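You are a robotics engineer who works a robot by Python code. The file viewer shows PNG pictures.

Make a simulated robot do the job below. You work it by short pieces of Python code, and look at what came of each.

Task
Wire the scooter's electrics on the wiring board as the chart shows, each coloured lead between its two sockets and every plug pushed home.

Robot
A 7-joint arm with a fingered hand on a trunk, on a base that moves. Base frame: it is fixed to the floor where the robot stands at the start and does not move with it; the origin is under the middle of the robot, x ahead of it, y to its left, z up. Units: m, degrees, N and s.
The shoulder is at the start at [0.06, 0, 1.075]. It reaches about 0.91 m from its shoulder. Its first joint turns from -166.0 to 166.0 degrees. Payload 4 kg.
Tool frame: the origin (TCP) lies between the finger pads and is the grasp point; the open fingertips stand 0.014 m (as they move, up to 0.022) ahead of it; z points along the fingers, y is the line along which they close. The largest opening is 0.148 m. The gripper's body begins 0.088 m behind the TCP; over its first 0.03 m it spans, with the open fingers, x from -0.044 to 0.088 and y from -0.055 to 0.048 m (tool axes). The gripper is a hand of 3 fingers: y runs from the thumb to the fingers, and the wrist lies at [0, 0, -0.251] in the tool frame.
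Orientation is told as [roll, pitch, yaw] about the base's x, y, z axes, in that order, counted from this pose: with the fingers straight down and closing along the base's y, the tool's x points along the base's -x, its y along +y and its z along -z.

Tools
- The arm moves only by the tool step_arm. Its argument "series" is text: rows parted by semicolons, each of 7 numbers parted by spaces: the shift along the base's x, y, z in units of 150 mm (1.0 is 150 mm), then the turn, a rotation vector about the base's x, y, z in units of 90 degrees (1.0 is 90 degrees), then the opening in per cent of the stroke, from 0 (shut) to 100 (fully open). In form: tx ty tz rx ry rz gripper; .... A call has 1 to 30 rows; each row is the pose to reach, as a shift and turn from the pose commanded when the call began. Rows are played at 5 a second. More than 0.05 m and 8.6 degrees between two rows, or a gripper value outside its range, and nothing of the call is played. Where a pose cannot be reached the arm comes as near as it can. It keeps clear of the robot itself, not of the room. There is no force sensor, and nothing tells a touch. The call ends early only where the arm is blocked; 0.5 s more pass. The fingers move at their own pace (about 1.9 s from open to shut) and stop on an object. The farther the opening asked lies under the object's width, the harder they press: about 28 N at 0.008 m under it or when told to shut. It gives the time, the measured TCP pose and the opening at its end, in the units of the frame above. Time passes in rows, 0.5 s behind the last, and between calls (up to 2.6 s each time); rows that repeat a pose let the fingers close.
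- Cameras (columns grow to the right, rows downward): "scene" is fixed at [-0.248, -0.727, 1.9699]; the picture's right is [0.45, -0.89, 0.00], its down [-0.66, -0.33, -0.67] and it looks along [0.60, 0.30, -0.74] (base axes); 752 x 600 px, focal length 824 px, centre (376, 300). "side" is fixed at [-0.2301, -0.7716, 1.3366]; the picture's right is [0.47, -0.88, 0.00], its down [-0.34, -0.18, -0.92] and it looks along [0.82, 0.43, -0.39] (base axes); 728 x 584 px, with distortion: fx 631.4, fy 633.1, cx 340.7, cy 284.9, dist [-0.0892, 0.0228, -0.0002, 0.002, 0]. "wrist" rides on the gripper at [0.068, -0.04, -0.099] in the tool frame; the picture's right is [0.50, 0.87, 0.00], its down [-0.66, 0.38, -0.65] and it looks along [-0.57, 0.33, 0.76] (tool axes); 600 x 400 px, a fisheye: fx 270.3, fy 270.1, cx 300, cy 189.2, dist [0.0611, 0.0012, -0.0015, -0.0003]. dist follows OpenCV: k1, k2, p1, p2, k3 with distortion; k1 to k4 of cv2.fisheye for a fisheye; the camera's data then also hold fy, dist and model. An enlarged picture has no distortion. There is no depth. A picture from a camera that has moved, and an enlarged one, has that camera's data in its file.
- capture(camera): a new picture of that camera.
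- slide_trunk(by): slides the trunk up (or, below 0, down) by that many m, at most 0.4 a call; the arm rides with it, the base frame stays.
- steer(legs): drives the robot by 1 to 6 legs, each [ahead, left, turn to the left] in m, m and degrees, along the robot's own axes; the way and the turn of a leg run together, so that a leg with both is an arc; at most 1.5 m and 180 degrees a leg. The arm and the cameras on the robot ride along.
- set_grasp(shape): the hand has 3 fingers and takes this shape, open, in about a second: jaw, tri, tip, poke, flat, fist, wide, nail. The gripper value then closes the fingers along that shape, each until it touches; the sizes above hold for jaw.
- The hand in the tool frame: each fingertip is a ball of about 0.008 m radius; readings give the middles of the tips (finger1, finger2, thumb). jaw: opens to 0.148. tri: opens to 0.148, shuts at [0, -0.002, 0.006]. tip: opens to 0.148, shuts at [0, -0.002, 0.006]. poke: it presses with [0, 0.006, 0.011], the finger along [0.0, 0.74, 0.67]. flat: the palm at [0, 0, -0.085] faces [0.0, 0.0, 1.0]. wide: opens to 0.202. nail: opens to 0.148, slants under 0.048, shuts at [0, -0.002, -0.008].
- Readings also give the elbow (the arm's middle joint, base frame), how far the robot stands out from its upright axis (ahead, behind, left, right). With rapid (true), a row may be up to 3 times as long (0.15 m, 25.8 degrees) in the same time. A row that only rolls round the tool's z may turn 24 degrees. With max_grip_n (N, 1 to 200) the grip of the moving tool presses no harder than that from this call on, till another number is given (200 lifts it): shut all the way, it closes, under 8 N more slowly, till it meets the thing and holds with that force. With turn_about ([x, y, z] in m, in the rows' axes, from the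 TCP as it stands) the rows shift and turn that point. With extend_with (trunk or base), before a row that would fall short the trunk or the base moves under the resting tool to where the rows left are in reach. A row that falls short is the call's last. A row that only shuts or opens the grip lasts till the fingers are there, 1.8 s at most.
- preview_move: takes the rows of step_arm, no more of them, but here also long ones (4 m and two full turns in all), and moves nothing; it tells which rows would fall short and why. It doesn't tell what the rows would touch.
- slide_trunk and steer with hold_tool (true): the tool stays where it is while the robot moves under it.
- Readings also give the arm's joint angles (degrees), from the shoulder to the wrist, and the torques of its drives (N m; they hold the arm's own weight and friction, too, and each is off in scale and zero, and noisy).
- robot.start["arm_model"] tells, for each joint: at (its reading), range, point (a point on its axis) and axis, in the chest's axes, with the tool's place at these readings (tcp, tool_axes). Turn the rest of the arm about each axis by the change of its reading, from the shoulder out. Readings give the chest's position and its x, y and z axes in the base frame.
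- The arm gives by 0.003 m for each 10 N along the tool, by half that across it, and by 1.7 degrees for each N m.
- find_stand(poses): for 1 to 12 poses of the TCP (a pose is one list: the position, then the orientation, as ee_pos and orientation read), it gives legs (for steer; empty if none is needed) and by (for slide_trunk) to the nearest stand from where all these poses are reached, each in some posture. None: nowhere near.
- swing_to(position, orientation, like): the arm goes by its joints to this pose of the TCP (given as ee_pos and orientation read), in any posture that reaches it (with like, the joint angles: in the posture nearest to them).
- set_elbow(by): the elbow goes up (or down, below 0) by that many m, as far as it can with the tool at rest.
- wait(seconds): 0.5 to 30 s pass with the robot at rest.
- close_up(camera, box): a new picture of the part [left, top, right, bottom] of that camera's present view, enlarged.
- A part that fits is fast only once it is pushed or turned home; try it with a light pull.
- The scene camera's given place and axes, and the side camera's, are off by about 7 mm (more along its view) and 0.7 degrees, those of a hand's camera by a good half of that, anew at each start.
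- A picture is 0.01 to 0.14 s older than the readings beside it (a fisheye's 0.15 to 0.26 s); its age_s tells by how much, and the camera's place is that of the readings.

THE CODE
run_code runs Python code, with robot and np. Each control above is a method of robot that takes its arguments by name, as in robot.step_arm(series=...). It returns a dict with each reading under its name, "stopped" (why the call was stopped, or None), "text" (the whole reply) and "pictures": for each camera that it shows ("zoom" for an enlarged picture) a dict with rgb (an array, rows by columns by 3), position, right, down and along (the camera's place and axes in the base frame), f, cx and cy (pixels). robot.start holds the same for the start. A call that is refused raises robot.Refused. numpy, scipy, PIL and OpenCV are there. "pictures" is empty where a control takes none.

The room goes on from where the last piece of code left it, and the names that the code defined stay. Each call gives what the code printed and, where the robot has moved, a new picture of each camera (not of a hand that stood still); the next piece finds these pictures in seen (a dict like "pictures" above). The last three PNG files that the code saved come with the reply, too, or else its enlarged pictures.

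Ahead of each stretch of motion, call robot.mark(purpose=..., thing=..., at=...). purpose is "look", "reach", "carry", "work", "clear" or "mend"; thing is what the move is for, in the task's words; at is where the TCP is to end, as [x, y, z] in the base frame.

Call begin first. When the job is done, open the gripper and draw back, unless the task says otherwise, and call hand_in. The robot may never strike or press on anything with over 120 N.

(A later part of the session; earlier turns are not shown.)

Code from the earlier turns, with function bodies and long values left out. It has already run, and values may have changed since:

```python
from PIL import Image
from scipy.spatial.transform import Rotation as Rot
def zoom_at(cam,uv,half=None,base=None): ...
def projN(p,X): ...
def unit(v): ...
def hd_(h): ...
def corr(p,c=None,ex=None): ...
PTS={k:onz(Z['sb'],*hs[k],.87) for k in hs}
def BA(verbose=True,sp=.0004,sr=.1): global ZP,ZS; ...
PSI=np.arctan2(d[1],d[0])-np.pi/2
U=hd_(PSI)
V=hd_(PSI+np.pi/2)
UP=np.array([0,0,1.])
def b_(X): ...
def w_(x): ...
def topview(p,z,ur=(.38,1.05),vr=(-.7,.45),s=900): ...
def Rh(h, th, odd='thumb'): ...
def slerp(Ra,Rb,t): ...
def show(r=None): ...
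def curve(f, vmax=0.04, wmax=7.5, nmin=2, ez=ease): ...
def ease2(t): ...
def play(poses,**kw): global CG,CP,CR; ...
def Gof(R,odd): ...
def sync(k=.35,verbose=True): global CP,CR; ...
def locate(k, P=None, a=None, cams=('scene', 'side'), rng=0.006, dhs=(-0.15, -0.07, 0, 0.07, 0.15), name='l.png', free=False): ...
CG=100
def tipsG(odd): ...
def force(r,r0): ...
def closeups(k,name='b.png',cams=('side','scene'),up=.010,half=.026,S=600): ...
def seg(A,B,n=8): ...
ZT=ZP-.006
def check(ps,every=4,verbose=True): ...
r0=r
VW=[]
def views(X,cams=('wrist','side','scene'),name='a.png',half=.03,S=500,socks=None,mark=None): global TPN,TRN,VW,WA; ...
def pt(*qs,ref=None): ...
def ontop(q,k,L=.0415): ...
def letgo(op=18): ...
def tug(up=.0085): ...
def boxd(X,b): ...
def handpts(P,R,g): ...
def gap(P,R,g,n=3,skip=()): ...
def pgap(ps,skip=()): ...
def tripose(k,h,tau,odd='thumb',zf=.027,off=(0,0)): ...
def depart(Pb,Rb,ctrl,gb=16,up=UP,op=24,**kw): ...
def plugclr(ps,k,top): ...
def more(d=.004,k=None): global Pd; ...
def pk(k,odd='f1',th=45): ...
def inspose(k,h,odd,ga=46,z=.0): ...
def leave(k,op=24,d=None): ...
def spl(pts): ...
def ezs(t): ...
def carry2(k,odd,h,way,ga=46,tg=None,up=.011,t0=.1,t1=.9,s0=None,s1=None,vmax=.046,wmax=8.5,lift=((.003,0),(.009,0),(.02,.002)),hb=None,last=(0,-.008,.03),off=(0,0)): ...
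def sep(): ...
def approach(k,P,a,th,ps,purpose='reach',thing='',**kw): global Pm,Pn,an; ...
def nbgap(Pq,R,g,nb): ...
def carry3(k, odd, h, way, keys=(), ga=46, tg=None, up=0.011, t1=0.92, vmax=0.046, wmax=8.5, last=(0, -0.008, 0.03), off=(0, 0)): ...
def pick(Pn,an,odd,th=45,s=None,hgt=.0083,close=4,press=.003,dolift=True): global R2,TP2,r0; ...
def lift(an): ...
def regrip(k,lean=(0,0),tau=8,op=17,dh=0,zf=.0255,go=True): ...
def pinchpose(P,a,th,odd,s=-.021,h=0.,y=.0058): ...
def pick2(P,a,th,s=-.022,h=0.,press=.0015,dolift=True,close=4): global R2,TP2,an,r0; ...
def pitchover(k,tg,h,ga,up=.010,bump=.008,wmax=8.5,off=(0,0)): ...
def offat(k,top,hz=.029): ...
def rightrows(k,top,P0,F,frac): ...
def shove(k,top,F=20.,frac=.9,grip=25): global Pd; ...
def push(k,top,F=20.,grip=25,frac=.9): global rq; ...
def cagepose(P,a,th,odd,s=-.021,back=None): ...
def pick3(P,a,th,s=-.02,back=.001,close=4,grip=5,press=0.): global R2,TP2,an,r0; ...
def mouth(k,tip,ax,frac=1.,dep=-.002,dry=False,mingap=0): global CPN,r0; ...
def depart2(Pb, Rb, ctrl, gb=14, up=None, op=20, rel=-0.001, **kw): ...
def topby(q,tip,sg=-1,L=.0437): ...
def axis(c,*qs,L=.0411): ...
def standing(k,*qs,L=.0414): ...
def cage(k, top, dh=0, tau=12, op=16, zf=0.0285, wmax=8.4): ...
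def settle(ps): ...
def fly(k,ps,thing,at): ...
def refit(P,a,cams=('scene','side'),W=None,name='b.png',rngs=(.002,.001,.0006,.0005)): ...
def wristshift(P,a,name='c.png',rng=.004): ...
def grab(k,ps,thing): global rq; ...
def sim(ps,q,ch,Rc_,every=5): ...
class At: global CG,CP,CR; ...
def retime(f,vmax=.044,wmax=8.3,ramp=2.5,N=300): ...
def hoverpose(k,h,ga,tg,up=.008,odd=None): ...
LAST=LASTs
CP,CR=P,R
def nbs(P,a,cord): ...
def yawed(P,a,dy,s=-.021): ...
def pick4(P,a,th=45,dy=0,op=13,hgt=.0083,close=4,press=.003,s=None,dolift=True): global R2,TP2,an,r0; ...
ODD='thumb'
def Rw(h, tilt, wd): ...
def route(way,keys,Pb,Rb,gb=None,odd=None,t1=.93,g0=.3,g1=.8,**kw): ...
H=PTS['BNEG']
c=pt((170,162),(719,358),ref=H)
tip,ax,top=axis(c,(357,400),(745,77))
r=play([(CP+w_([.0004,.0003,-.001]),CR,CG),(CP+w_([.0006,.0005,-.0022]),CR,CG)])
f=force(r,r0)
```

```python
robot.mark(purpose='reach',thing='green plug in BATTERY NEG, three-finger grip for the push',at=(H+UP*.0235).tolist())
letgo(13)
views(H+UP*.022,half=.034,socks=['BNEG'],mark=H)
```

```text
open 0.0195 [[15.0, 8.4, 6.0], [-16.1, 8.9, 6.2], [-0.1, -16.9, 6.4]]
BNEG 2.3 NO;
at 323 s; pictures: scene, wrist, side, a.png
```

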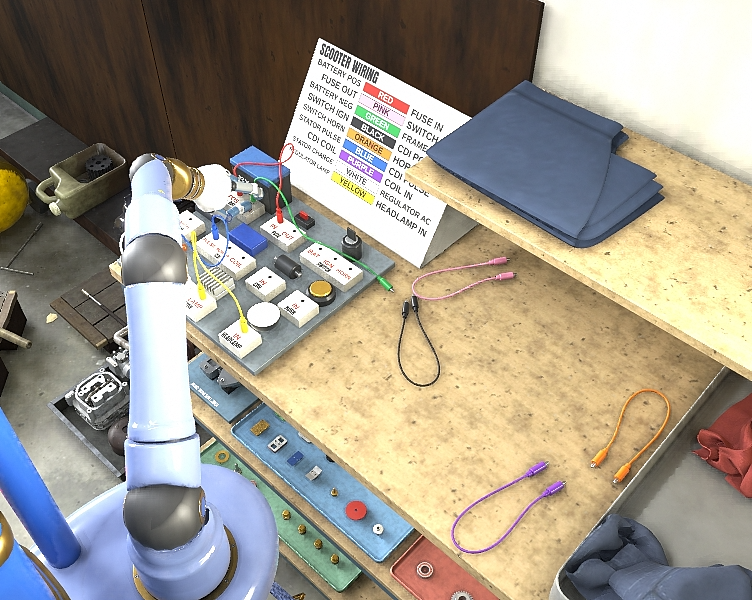

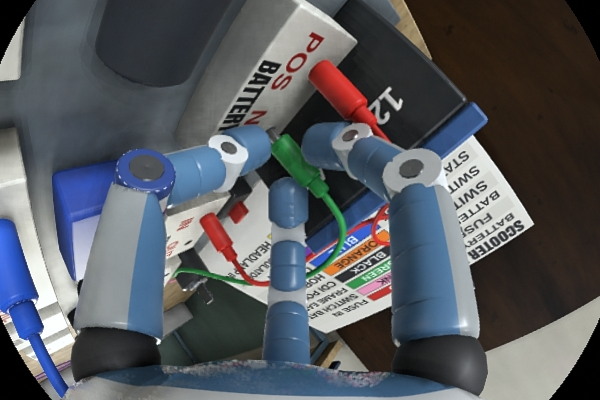

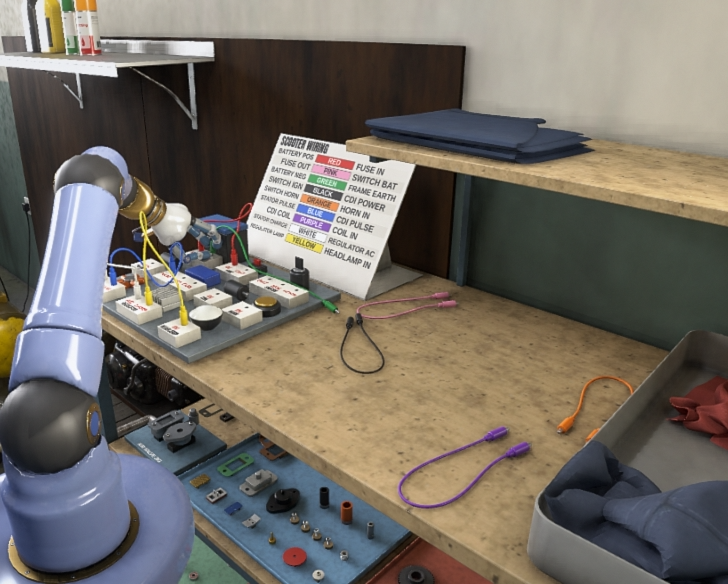

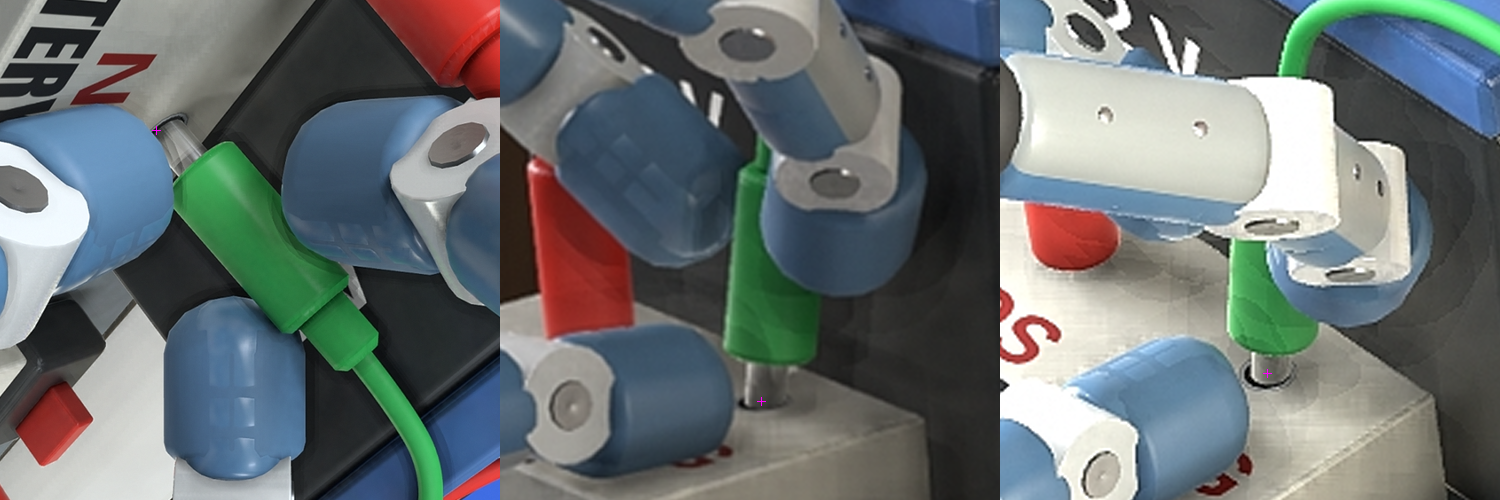

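```python
top=standing('BNEG',(349,351),(787,116))
def tripod(k,top,h,tau,zf=.027,back=None,lat=1.):
    H=PTS[k]; ax=unit(top-H); R=Rh(h,-tau,ODD); G=Gof(R,ODD); f=hd_(np.radians(h)+PSI)
    al=np.radians(tau)-np.arcsin(ax@f); bk=.0178*np.cos(al)-.011 if back is None else back
    M=H+ax*zf-f*bk; return M-G@np.array([0,.006,.0055]),R,np.degrees(al),bk
for h in (178,183,188):
  for tau in (28,32,36):
    T,R,al,bk=tripod('BNEG',top,h,tau,back=.003); print(h,tau,round(al),gap(T,R,12,n=3),gap(T,R,3,n=2))
```

```text
top [ 6.6 -1.7 40.3] lean [ 9.3 -2.4] res 0.5
178 28 37 [('lid', -6), ('battery', -4), ('plugBPOS', 4)] [('lid', -4), ('battery', -2)]
178 32 41 [('lid', -4), ('battery', -3), ('plugBPOS', 3)] [('lid', -2), ('battery', -1)]
178 36 45 [('lid', -2), ('battery', -2), ('plugBPOS', 3)] [('lid', 0), ('battery', 0)]
183 28 37 [('lid', -7), ('battery', -5), ('plugBPOS', 2)] [('lid', -4), ('battery', -3)]
183 32 41 [('lid', -5), ('battery', -3), ('plugBPOS', 2)] [('lid', -2), ('battery', -1)]
183 36 45 [('lid', -3), ('battery', -2), ('plugBPOS', 1)] [('lid', -1), ('battery', 0)]
188 28 37 [('lid', -9), ('battery', -7), ('plugBPOS', 1)] [('lid', -7), ('battery', -5)]
188 32 41 [('lid', -8), ('battery', -6), ('plugBPOS', 1)] [('lid', -5), ('battery', -4)]
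188 36 45 [('lid', -6), ('battery', -5), ('plugBPOS', 1)] [('lid', -3), ('battery', -2)]
at 323 s; pictures: none, as the robot has not moved
```

```python
T,R,al,bk=tripod('BNEG',top,181,36,zf=.0275,back=.0022)
Pa,Ra=CP.copy(),CR.copy(); f=lambda t:(Pa+(T-Pa)*t,slerp(Ra,R,t),12.5)
ps=curve(f,.02,7,ez=ease2); plugclr(ps,'BNEG',top); print([gap(*p,n=2) for p in ps]); print(b_(T-Pa)*1000,al)
d=-(top-H)*[1,1,0]*.0275/.0403
print(gap(T+d,R,3),gap(T+d-UP*.007,R,0))
```

```text
to plug [[2.6, -1.0, 1.4], [1.9, 0.3, 0.5], [1.6, 1.5, -0.1]]
[[('plugBPOS', -3), ('bBATT', 2)], [('plugBPOS', -1), ('lid', 1)], [('lid', -1), ('battery', 0)]]
[ 6.7235 -1.8432  2.6109] 45.217611223493655
[('plugBPOS', 2), ('lid', 5), ('battery', 6)] [('plugBPOS', -3), ('bBATT', 1), ('battery', 6)]
at 323 s; pictures: none, as the robot has not moved
```

```python
r=play(ps); rq=LAST
r=play([(T,R,3),(T,R,3),(T+d*.5-UP*.0005,R,3),(T+d-UP*.001,R,3)],max_grip_n=5); print(force(r,rq),tipsG(ODD),sep())
views(H+UP*.022,half=.034,mark=H)
```

```text
[3.  0.1 0.7] [[11.5, 6.3, 6.6], [-11.7, 5.3, 4.4], [0.1, -11.1, 3.8]] 23.325522502186313
at 325 s; pictures: scene, wrist, side, a.png
```

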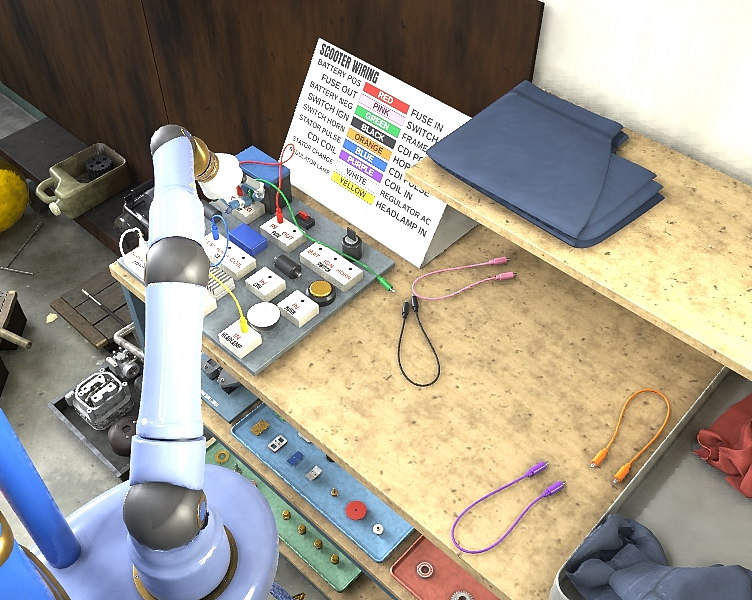

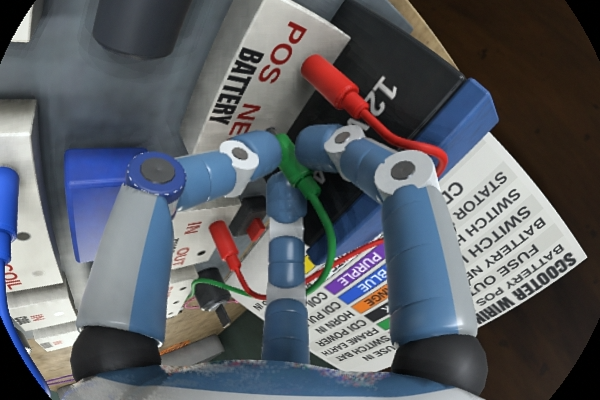

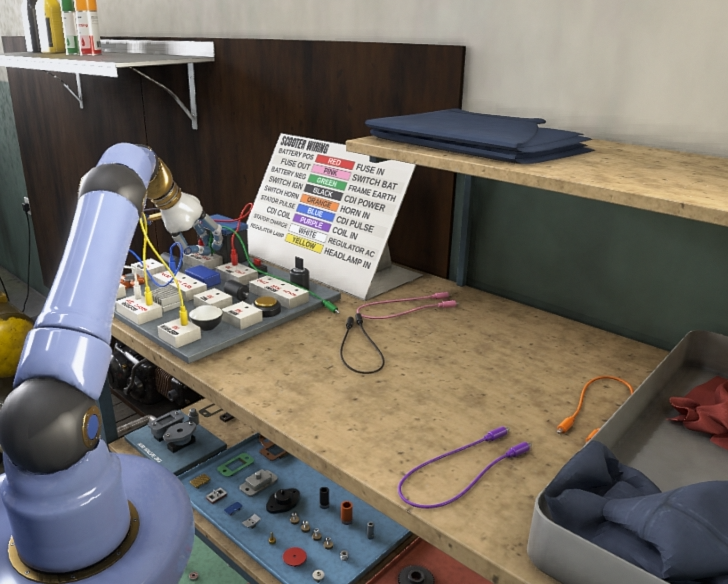

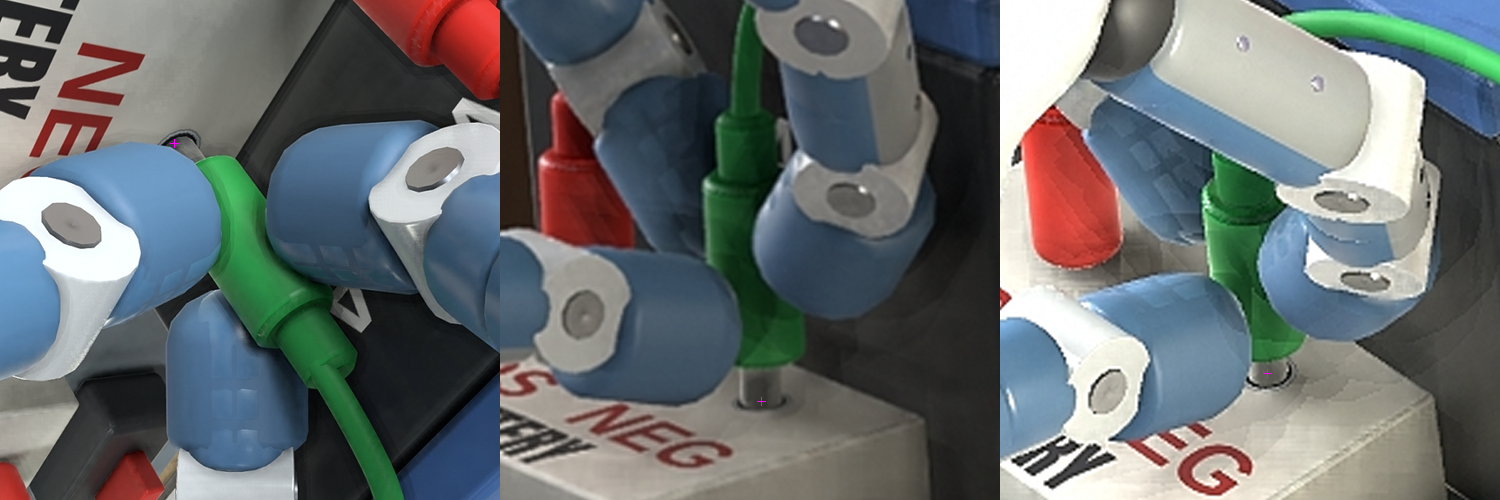

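```python
top=standing('BNEG',(327-6,371+3),(745,118))
robot.mark(purpose='work',thing='push green plug home in BATTERY NEG',at=(CP-UP*.007).tolist())
M=H+UP*.023; dR=slerp(np.eye(3),Rh(181,-33,ODD)@CR.T,1.); P1=M+dR@(CP-M)+U*.0005; R1=dR@CR; D=.0068+23*.0004
ps=[(CP+U*.0005,CR,0),(P1-UP*.001,R1,0),(P1-UP*.004,R1,0),(P1-UP*D*.55,R1,0),(P1-UP*D*.85,R1,0),(P1-UP*D,R1,0)]; print(gap(P1-UP*.008,R1,0),gap(P1,R1,0))
z0=LAST['ee_pos'][2]; r=play(ps,max_grip_n=25); Pd=CP.copy(); print('F',force(r,rq),'down',round((z0-r['ee_pos'][2])*1000,1),'lag',np.round(b_(np.array(r['ee_pos'])-CP)*1000,1),tipsG(ODD))
views(H+UP*.016,half=.03,mark=H,name='b.png')
```

```text
top [-0.3 -2.1 41.8] lean [-0.4 -2.9] res 0.8
[('plugBPOS', -3), ('bBATT', 0), ('battery', 4)] [('plugBPOS', 1), ('lid', 4), ('battery', 4)]
F [-0.4 -0.3 15.5] down 9.8 lag [-0.8 -0.5  6.4] [[9.6, 6.2, 5.5], [-10.5, 3.8, 3.6], [-0.3, -5.9, 2.9]]
at 327 s; pictures: scene, wrist, side, b.png
```

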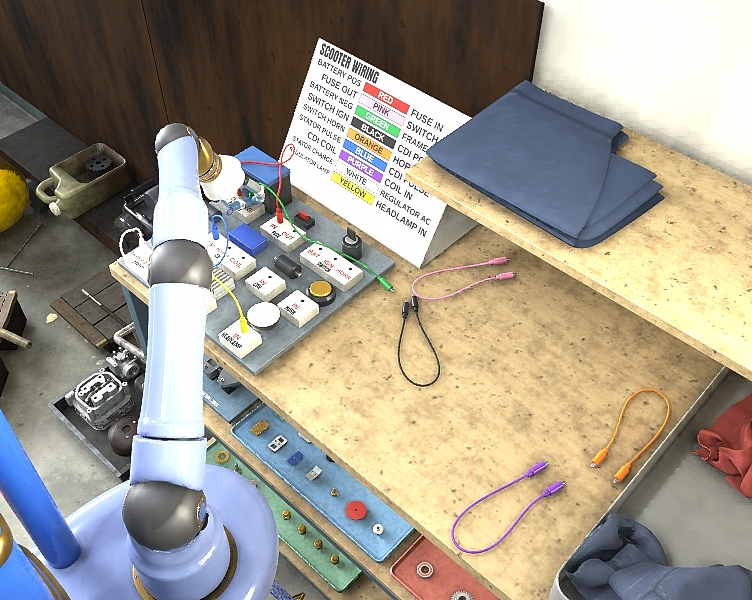

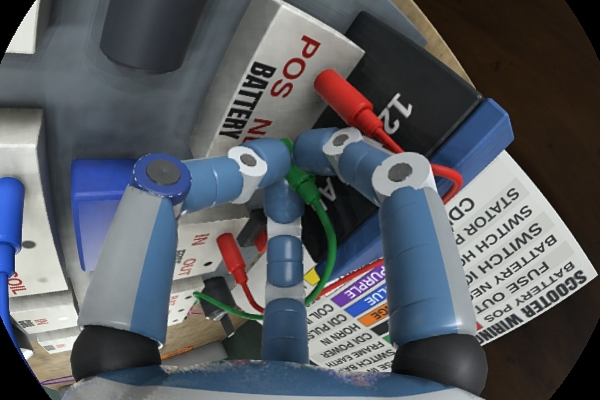

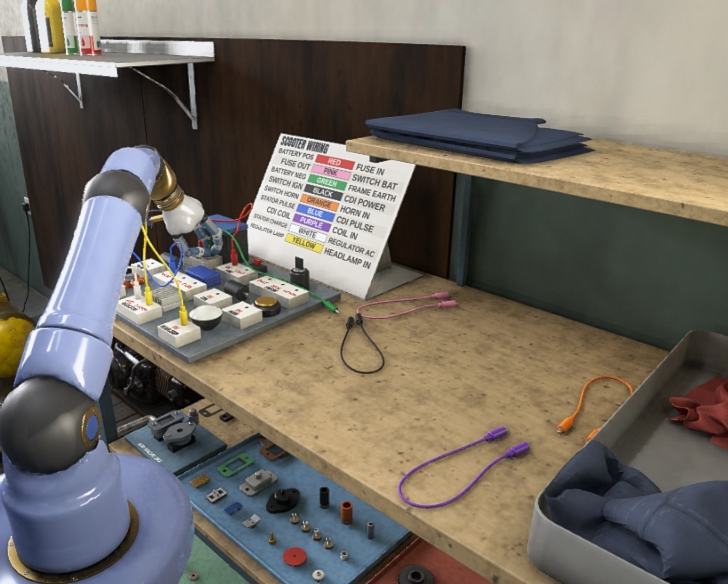

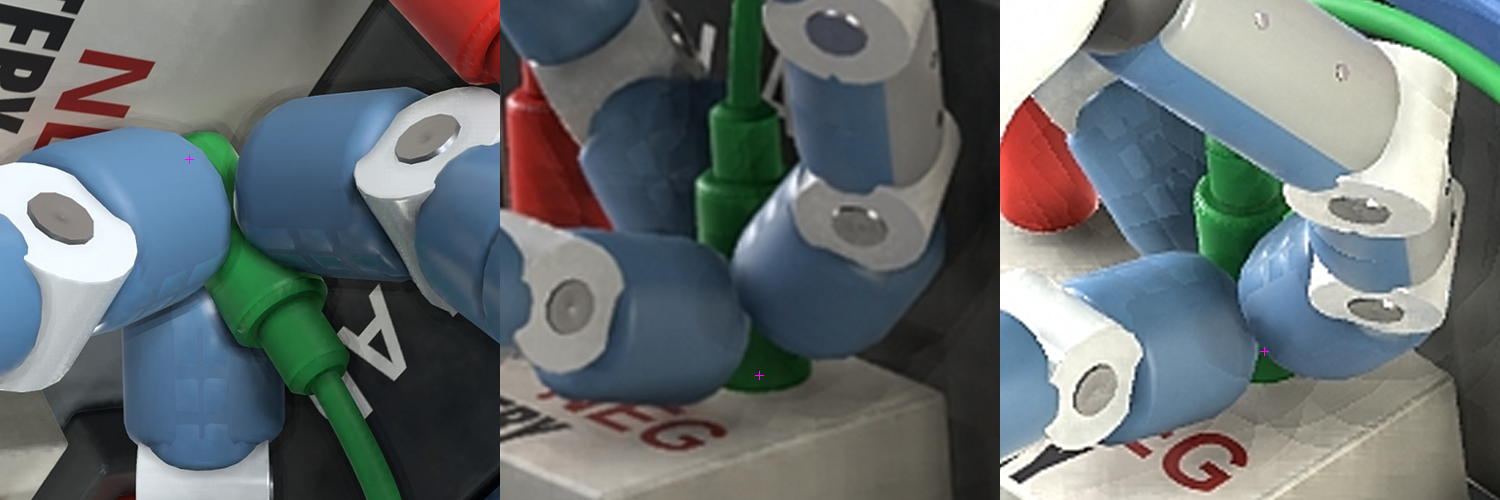

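```python
tug(.0092); print(tipsG(ODD))
views(H+UP*.016,half=.03,mark=H,name='b.png')
views(w_([.745,-.035,ZP+.012]),cams=('side','scene'),half=.06,S=700,name='a.png')
```

```text
pull F [ 1.3  0.7 -2.7] rose 0.6 lag [-0.9  0.6 -2.2]
[[10.3, 5.5, 4.6], [-11.6, 1.7, 3.7], [-0.2, -6.7, 3.0]]
at 328 s; pictures: scene, wrist, side, b.png, a.png
```

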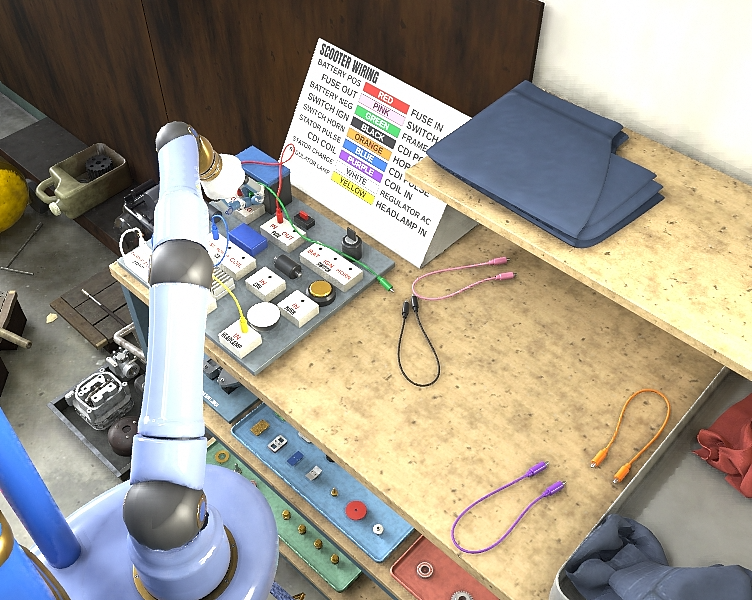

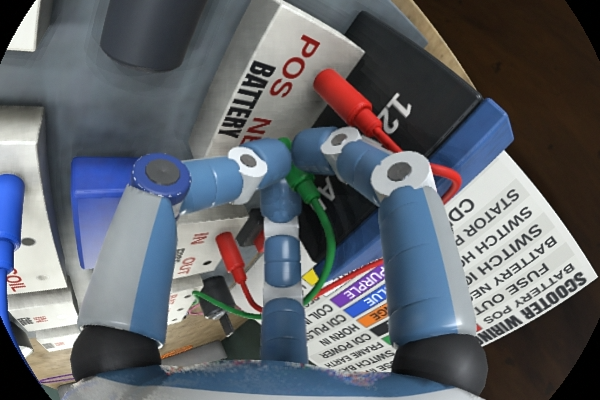

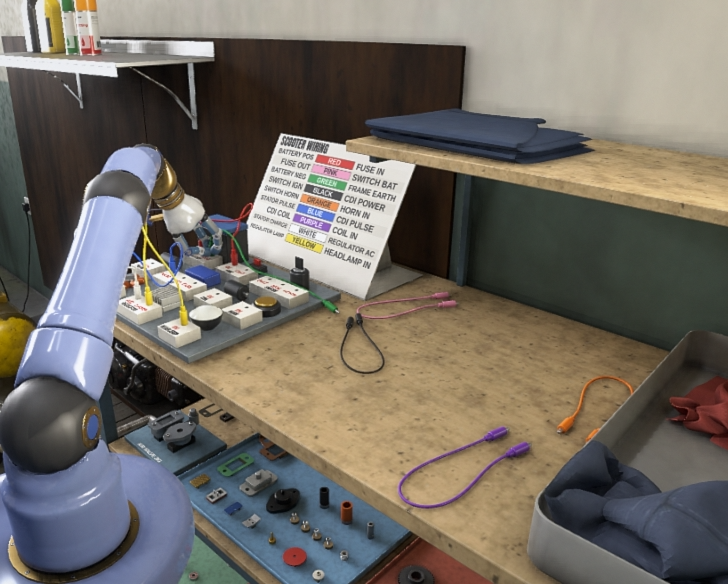

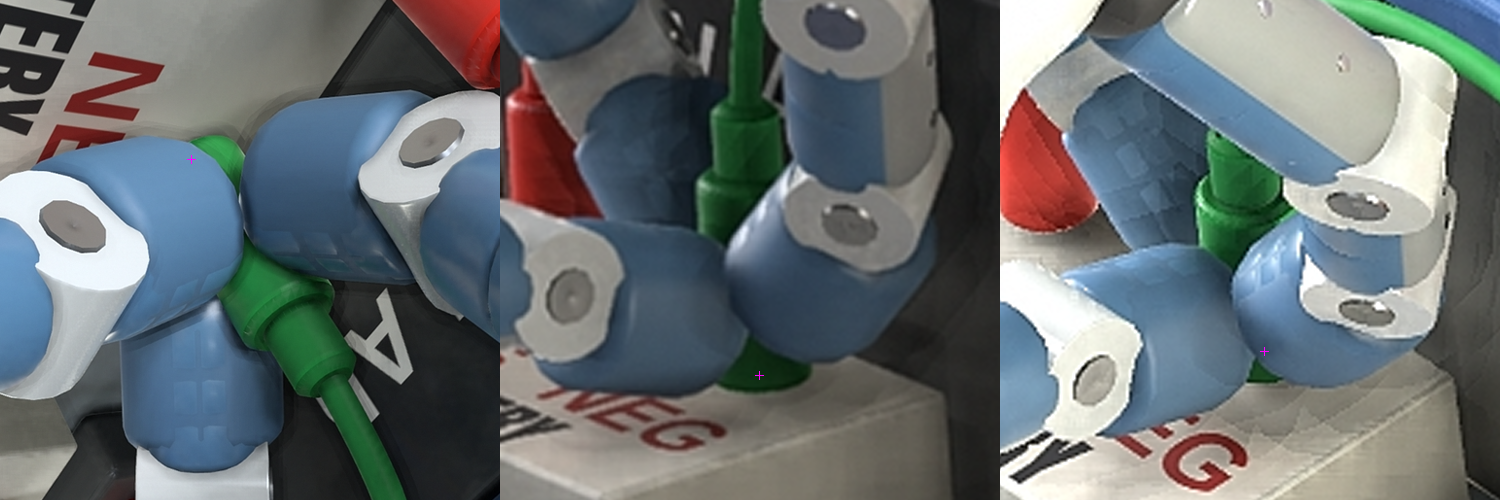

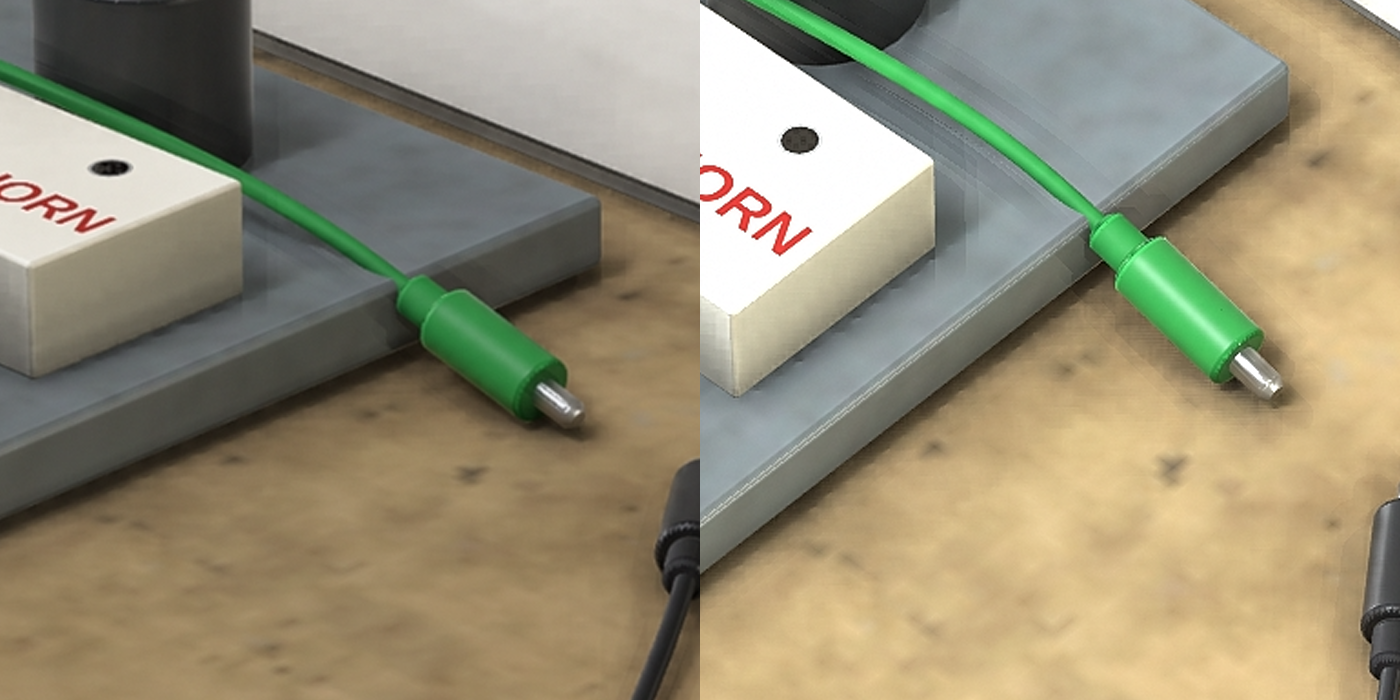

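```python
tip=pt((577,417),(1275,390)); top=pt((415,296),(1108,232)); a=unit(tip-top)
G2,ag2=locate('green2',tip-a*.009,a,free=True,dhs=(0,),rng=.002,name='c.png')
for th in (0,5,10,14,18):
    for s,bk in ((-.016,.001),(-.019,.001),(-.019,-.001)):
        T,R,al=cagepose(G2,ag2,th,'thumb',s,back=bk); X2,r2=handpts(T,R,12)
        print(th,s,bk,round(al),gap(T,R,12),gap(T,R,4,n=1),'table',round(((X2[:,2]-r2).min()-ZT)*1000,1))
views(w_([.745,.20,ZS+.05]),cams=('wrist','side','scene'),half=.07,S=500,name='a.png')
```

```text
point [774.5 -60.8 823. ] miss [0. 0.]
point [775.8 -20.1 832.6] miss [0. 0.]
green2 front(b) [ 0.7741 -0.0531  0.8253] hd -91.6 pitch -14.0 0.02 227
0 -0.016 0.001 76 [('board', -3), ('bSW', 6), ('chart', 21)] [('board', -1)] table 0.5
0 -0.019 0.001 76 [('board', -4), ('bSW', 4), ('chart', 21)] [('board', -2)] table 1.2
0 -0.019 -0.001 76 [('board', -3), ('bSW', 5), ('chart', 21)] [('board', -1)] table 3.2
5 -0.016 0.001 71 [('board', -4), ('bSW', 3), ('chart', 21)] [('board', -2)] table 0.3
5 -0.019 0.001 71 [('board', -6), ('bSW', 1), ('chart', 21)] [('board', -4)] table 1.0
5 -0.019 -0.001 71 [('board', -4), ('bSW', 2), ('chart', 21)] [('board', -2)] table 2.9
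10 -0.016 0.001 66 [('board', -5), ('bSW', -1), ('chart', 21)] [('board', -4)] table 0.1
10 -0.019 0.001 66 [('board', -7), ('bSW', -3), ('chart', 21)] [('board', -5)] table 0.8
10 -0.019 -0.001 66 [('board', -5), ('bSW', -2), ('chart', 21)] [('board', -3)] table 2.7
14 -0.016 0.001 62 [('board', -7), ('bSW', -3), ('chart', 21)] [('board', -5)] table -0.1
14 -0.019 0.001 62 [('board', -8), ('bSW', -6), ('chart', 21)] [('board', -6)] table 0.6
14 -0.019 -0.001 62 [('board', -6), ('bSW', -4), ('chart', 21)] [('board', -4)] table 2.6
18 -0.016 0.001 58 [('board', -8), ('bSW', -6), ('chart', 21)] [('board', -6)] table -0.2
18 -0.019 0.001 58 [('board', -9), ('bSW', -9), ('chart', 21)] [('board', -7)] table 0.5
18 -0.019 -0.001 58 [('board', -7), ('bSW', -7), ('chart', 21)] [('board', -5)] table 2.4
at 328 s; pictures: c.png, a.png
```

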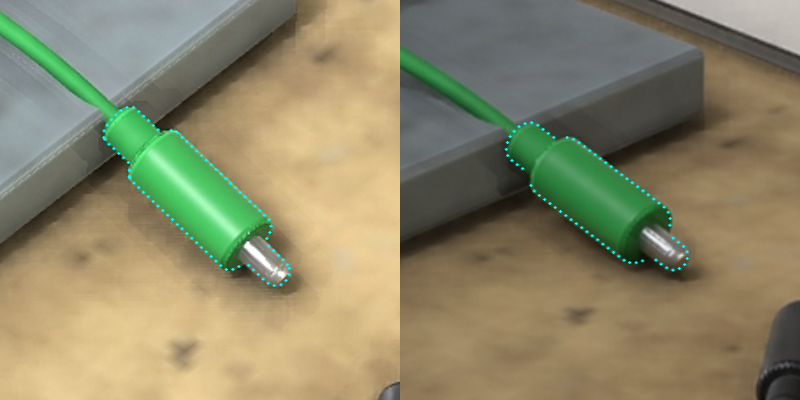

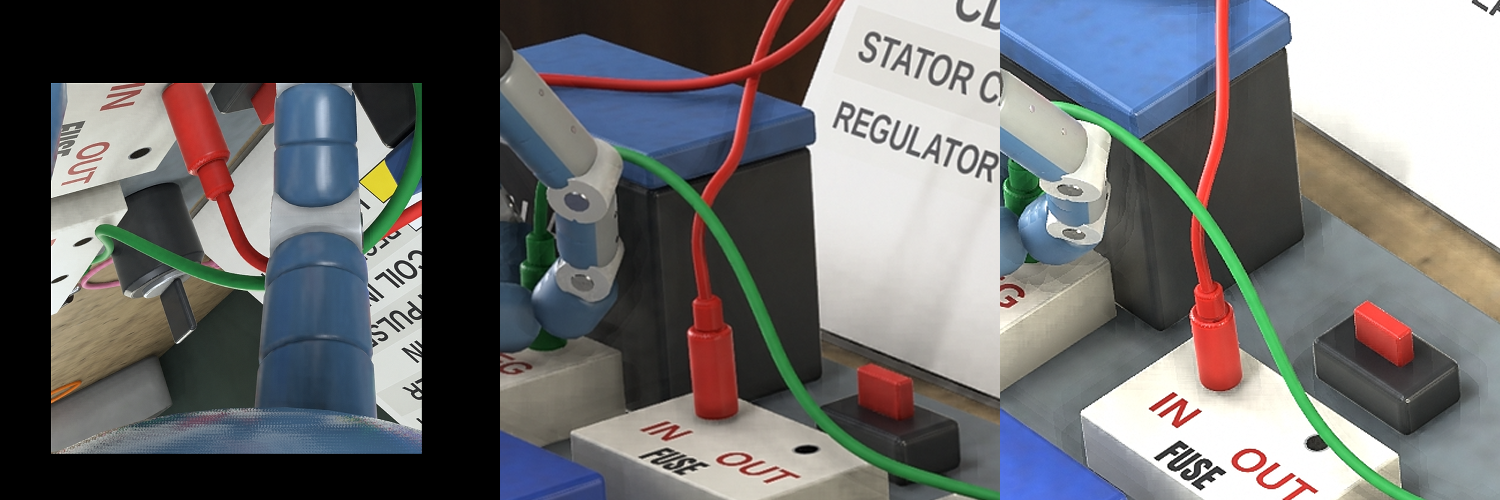

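```python
res=[]
for th in (14,18,22,26,30):
  for s in (-.016,-.018,-.020):
    for hh in (.002,.0035):
      for dy in (0,6,12):
        Pq,aq=yawed(G2,ag2,dy,s); T,R,al=cagepose(Pq,aq,th,'thumb',s,back=-hh)
        g=dict(gap(T,R,11,n=4)); g2=dict(gap(T,R,6,n=4)); res.append((round(al),th,s,hh,dy,g.get('board'),g.get('bSW'),g2.get('board'),g2.get('bSW')))
for x in sorted(res):
    if x[5]>=-5 and (x[6] is None or x[6]>=-4): print(x)
```

```text
(54, 22, -0.018, 0.0035, 6, -5, -4, -4, -2)
(54, 22, -0.016, 0.0035, 6, -5, -2, -4, -1)
(58, 18, -0.02, 0.0035, 6, -5, -2, -4, -1)
(58, 18, -0.018, 0.0035, 0, -4, -4, -3, -3)
(58, 18, -0.018, 0.0035, 6, -4, -1, -3, 1)
(58, 18, -0.016, 0.002, 0, -5, -4, -3, -2)
(58, 18, -0.016, 0.002, 6, -5, 0, -4, 1)
(58, 18, -0.016, 0.0035, 0, -3, -3, -2, -1)
(58, 18, -0.016, 0.0035, 6, -4, 1, -3, 2)
(58, 18, -0.016, 0.0035, 12, -5, 5, -4, 6)
(62, 14, -0.02, 0.002, 0, -5, -4, -4, -2)
(62, 14, -0.02, 0.0035, 0, -4, -3, -2, -1)
(62, 14, -0.02, 0.0035, 6, -4, 1, -3, 2)
(62, 14, -0.018, 0.002, 0, -4, -2, -3, -1)
(62, 14, -0.018, 0.002, 6, -5, 1, -4, 2)
(62, 14, -0.018, 0.0035, 0, -3, -1, -2, 0)
(62, 14, -0.018, 0.0035, 6, -4, 2, -2, 3)
(62, 14, -0.018, 0.0035, 12, -5, 6, -3, 7)
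(62, 14, -0.016, 0.002, 0, -4, -1, -2, 0)
(62, 14, -0.016, 0.002, 6, -4, 3, -3, 4)
(62, 14, -0.016, 0.0035, 0, -2, 0, -1, 1)
(62, 14, -0.016, 0.0035, 6, -3, 4, -2, 5)
(62, 14, -0.016, 0.0035, 12, -4, 8, -3, 9)
at 328 s; pictures: none, as the robot has not moved
```

```python
TA,RA,al=cagepose(G2,ag2,19,'thumb',-.0065,back=-.002); print(al,gap(TA,RA,13),gap(TA,RA,4))
X2,r2=handpts(TA,RA,13); print('table',((X2[:,2]-r2).min()-ZT)*1000)
def depart3(way,keys,Pb,Rb,gb=14,up=None,op=18,rel=-.0015,n=.056,**kw):
    up=unit(-CR[:,2]+UP) if up is None else up; P0=CP+UP*rel
    pre=[(P0,CR,8),(P0+up*.004,CR,max(10,op*.75)),(P0+up*.012,CR,op),(P0+up*.030,CR,op)]
    with At(pre[-1][0],CR,op): ps=route([b_(P0+up*n)]+list(way),keys,Pb,Rb,gb=gb,**kw)
    return pre+ps
def retime(f,vmax=.044,wmax=8.3,ramp=2.5,N=300,r0=None):
    ts=np.linspace(0,1,N); S=[f(t) for t in ts]; r0=ramp if r0 is None else r0
    c=np.array([max(np.linalg.norm(a[0]-b[0])/vmax,np.degrees(Rot.from_matrix(a[1]@b[1].T).magnitude())/wmax) for a,b in zip(S,S[1:])])
    c=np.maximum(c,np.convolve(np.pad(c,20,mode='edge'),np.ones(41)/41,'valid')); C=np.r_[0,np.cumsum(c)]
    n=int(np.ceil(C[-1]))
    while True:
        i=np.arange(n)+.5; v=np.minimum(1,np.minimum(i/r0,(n-i)/(ramp+.7))); 
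        if v.sum()>=C[-1]: break
        n+=1
    s=np.cumsum(v)/v.sum()*C[-1]; return [f(np.interp(x,C,ts)) for x in s]
ps=settle(depart3([(.675,.20,.975),(.71,.03,.96),(.765,-.05,.90)],[(.12,181,-33)],TA+UP*.024-V*.003,RA,gb=13,up=-CR[:,2],op=13,n=.062,r0=.9)); check(ps); pgap(ps); print([gap(*p,n=1)[0][0] for p in ps])
nbk=[(seg(w_([.76,-.085,ZP]),w_([.79,-.105,ZP])),.006)]
im=topview(corr(zoom_at('scene',(420,320),100)),ZP,(.60,.90),(-.25,.02),s=2400); Image.fromarray(im).save('a.png')
```

```text
56.99833355595474 [('board', -1), ('bSW', 1), ('chart', 20)] [('board', 2), ('bSW', 3), ('chart', 22)]
table 0.21668918284012406
   3 [-39  49  22  49 -46  67  63] [0.716 0.292 0.902] 0.314
   7 [-28  31  27  67 -39  71  47] [0.675 0.199 0.975] 0.279
   11 [-17  31  32  64 -35  82   7] [0.683 0.106 0.978] 0.193
   15 [-11  40  34  53 -37  95 -31] [0.711 0.028 0.959] 0.121
   19 [ -9  55  29  36 -40 100 -65] [ 0.769 -0.053  0.886] 0.057
   22 [ -8  56  27  39 -39  97 -64] [ 0.774 -0.054  0.86 ] 0.059
rows 23 ik err 0.0001 shelf gap 0.057 joint margin 12 lowest [35, 37, 43, 58, 78, 106, 123, 132, 137, 140, 141, 140, 136, 132, 126, 119, 111, 98, 76, 48, 29, 23, 22]
least gap ('plugBPOS', -5) at row 0 of 23 [-5, -4, 0, 14, 30, 47, 69, 86, 91, 98, 100, 99, 94, 84, 74, 66, 59, 54, 37, 25, 21, 18, 17]
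['plugBPOS', 'plugBPOS', 'plugBPOS', 'plugBPOS', 'lid', 'plugCPULSE', 'plugCPULSE', 'plugFIN', 'plugFIN', 'plugFIN', 'coil', 'coil', 'key', 'key', 'key', 'key', 'key', 'key', 'chart', 'chart', 'bSW', 'bSW', 'bSW']
at 328 s; pictures: a.png
```

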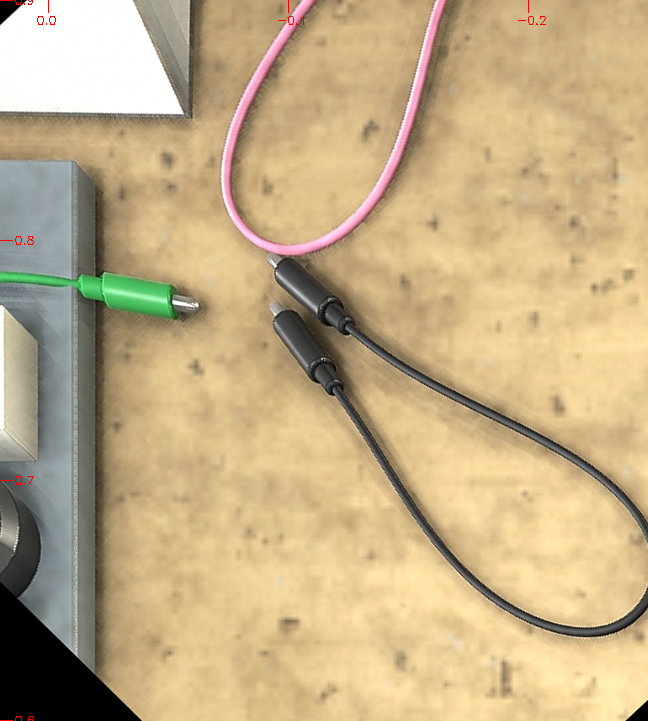

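```python
r=fly('BNEG',ps,'second green plug',TA); show(); W=sync()
G2n,ag2n=refit(G2,ag2)
closeups('BNEG',S=400,name='c.png')
```

```text
t 333.2 tcp(b) [ 0.7748 -0.0538  0.8599] ori [-18.8, 0.2, -17.6] open 0.0199 q [-6.3, 56.9, 33.5, 39.7, -44.2, 97.7, -62.1] elbow [ 0.4792 -0.1059  1.0745] chest [ 0.1249 -0.1592  0.9148]
tips [ 14.8   9.1   6.3 -15.2   8.5   5.7  -0.6 -16.4   5.6] tau [0.41, -28.48, 2.41, -4.49, -0.21, 0.22, -0.04]
err mm [-0.4 -0.4  0.2] deg [ 0.13  0.18 -0.03]
front(b) [ 0.7736 -0.0536  0.8259] hd -91.8 pitch -12.9 0.15 128
at 333 s; pictures: scene, wrist, side, b.png, c.png
```

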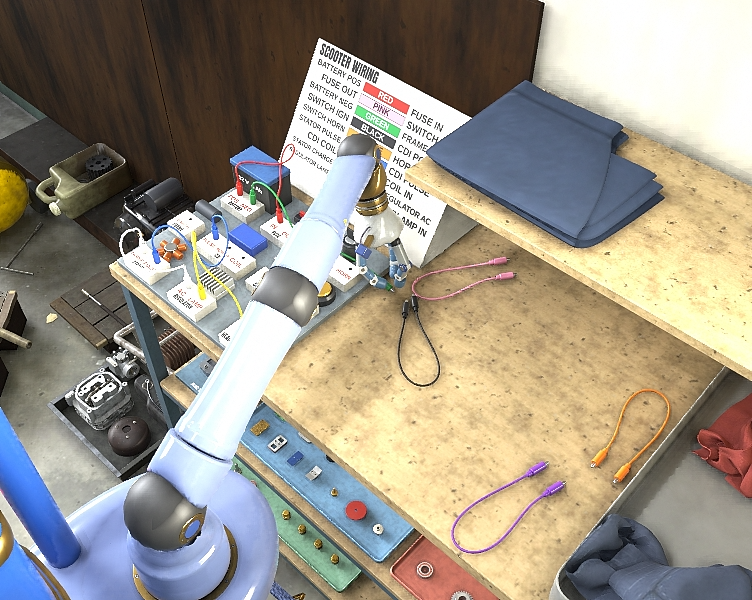

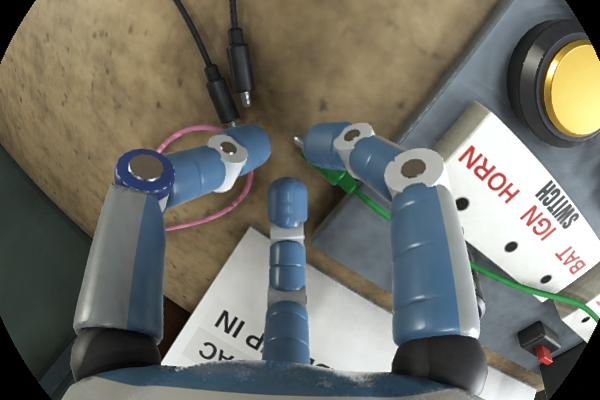

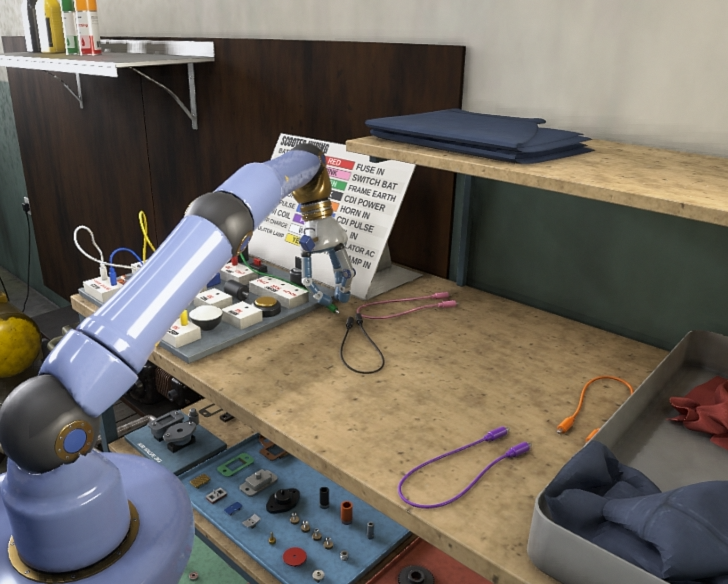

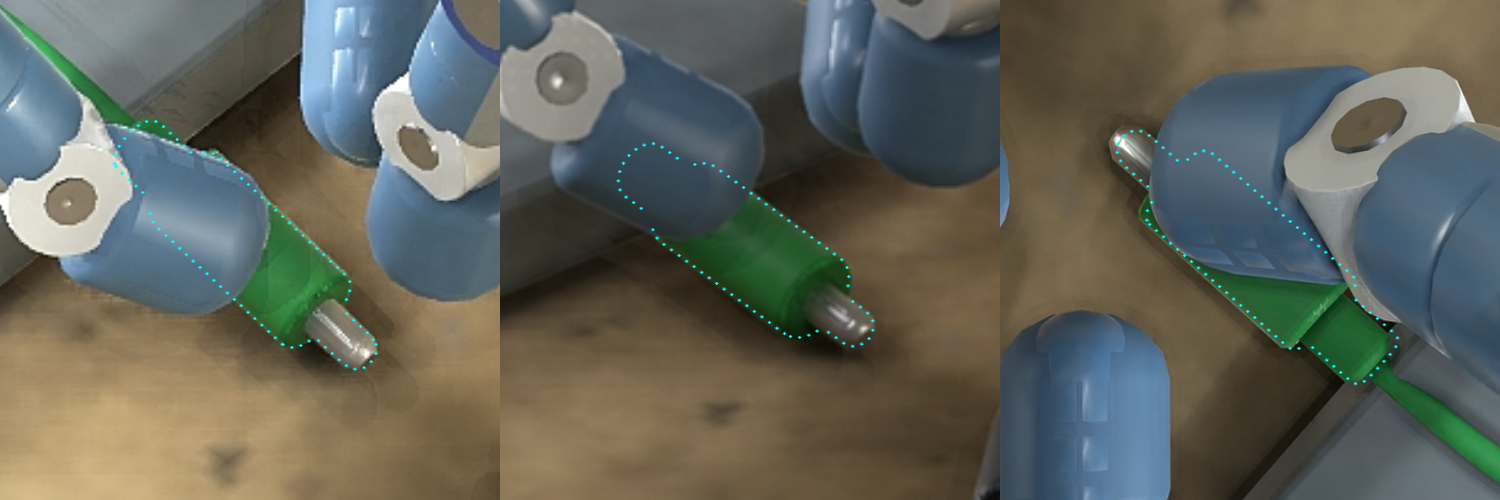

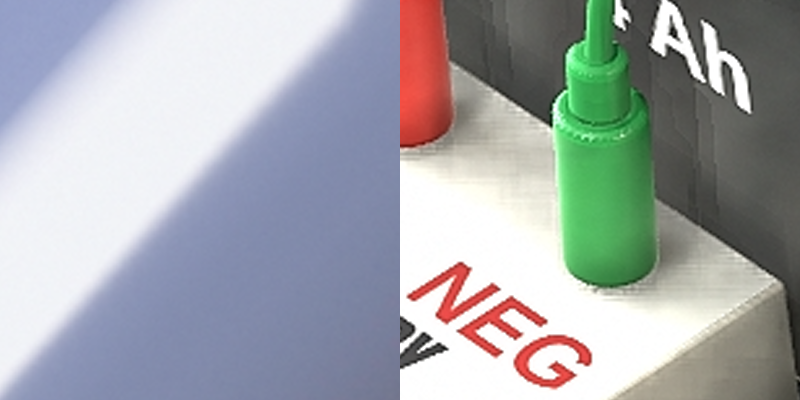

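```python
r0=LAST; TA,RA,al=cagepose((G2+G2n)/2,unit(ag2+ag2n),19,'thumb',-.0075,back=-.002); out=unit(ag2*[1,1,0])
robot.mark(purpose='work',thing='draw the second green plug out from the board edge',at=(TA+out*.019).tolist())
ps=[(TA+UP*.011,RA,13),(TA+UP*.003,RA,13),(TA,RA,13),(TA,RA,5),(TA,RA,5),(TA+out*.006+UP*.0005,RA,5),(TA+out*.015+UP*.001,RA,5),(TA+out*.0195+UP*.0005,RA,5)]
r=play(ps,max_grip_n=5); print(force(r,r0),tipsG(ODD),sep())
views(G2+out*.003,half=.04)
```

```text
[-0.2  0.8  1.4] [[11.0, 4.9, 4.4], [-12.4, 4.6, 5.2], [0.1, -11.0, 4.4]] 23.41559309520047
at 336 s; pictures: scene, wrist, side, a.png
```

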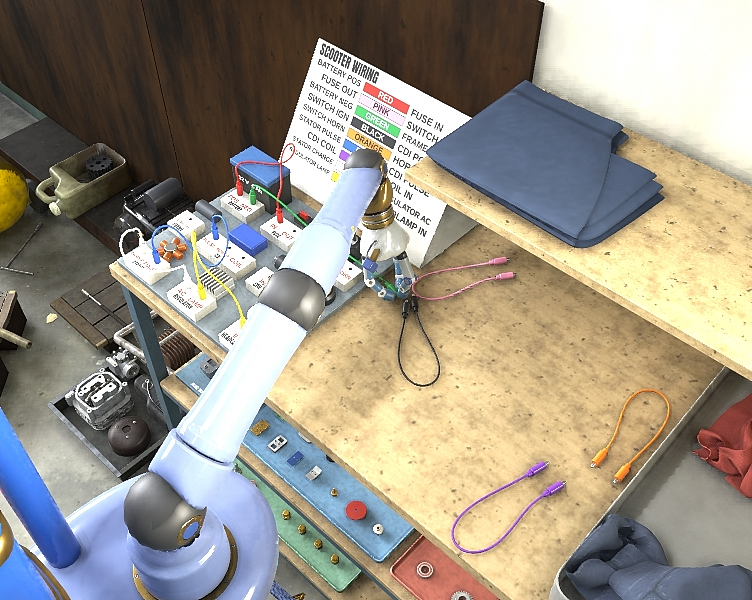

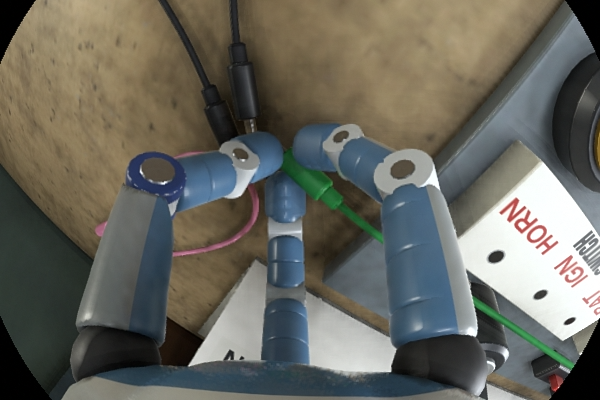

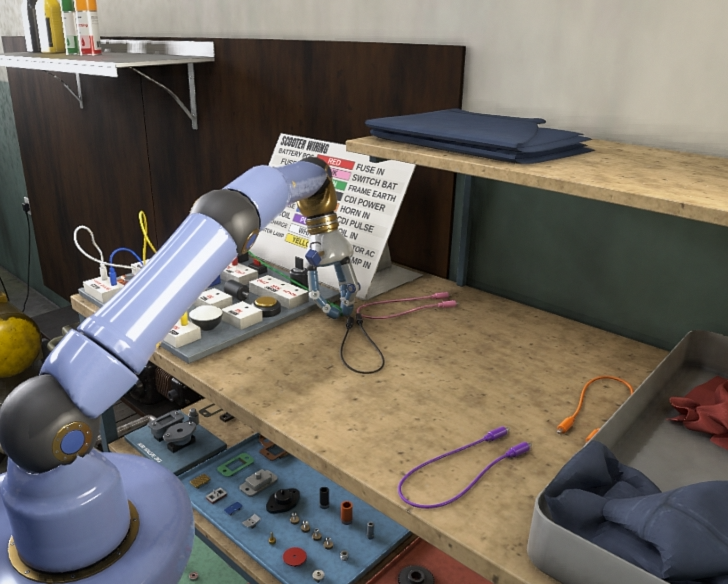

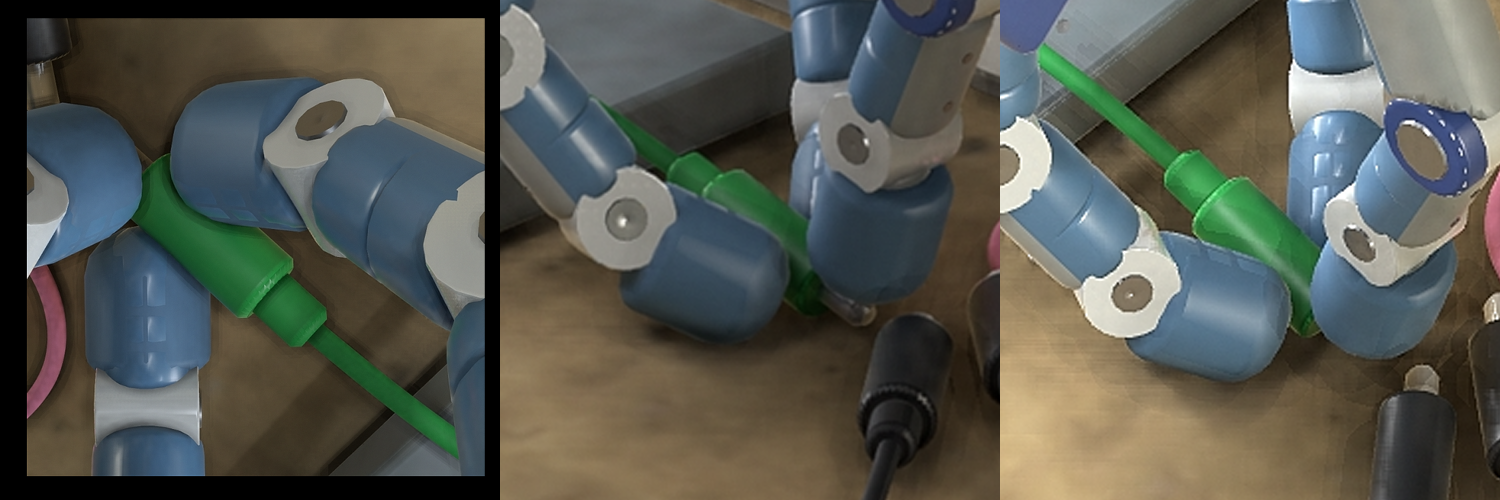

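```python
robot.mark(purpose='reach',thing='second green plug, proper grip',at=(CP-out*.013+UP*.004).tolist())
letgo(13)
views(G2+out*.003,half=.04)
```

```text
open 0.0184 [[14.2, 5.8, 5.0], [-14.0, 6.2, 5.3], [0.1, -13.9, 4.2]]
at 337 s; pictures: scene, wrist, side, a.png
```

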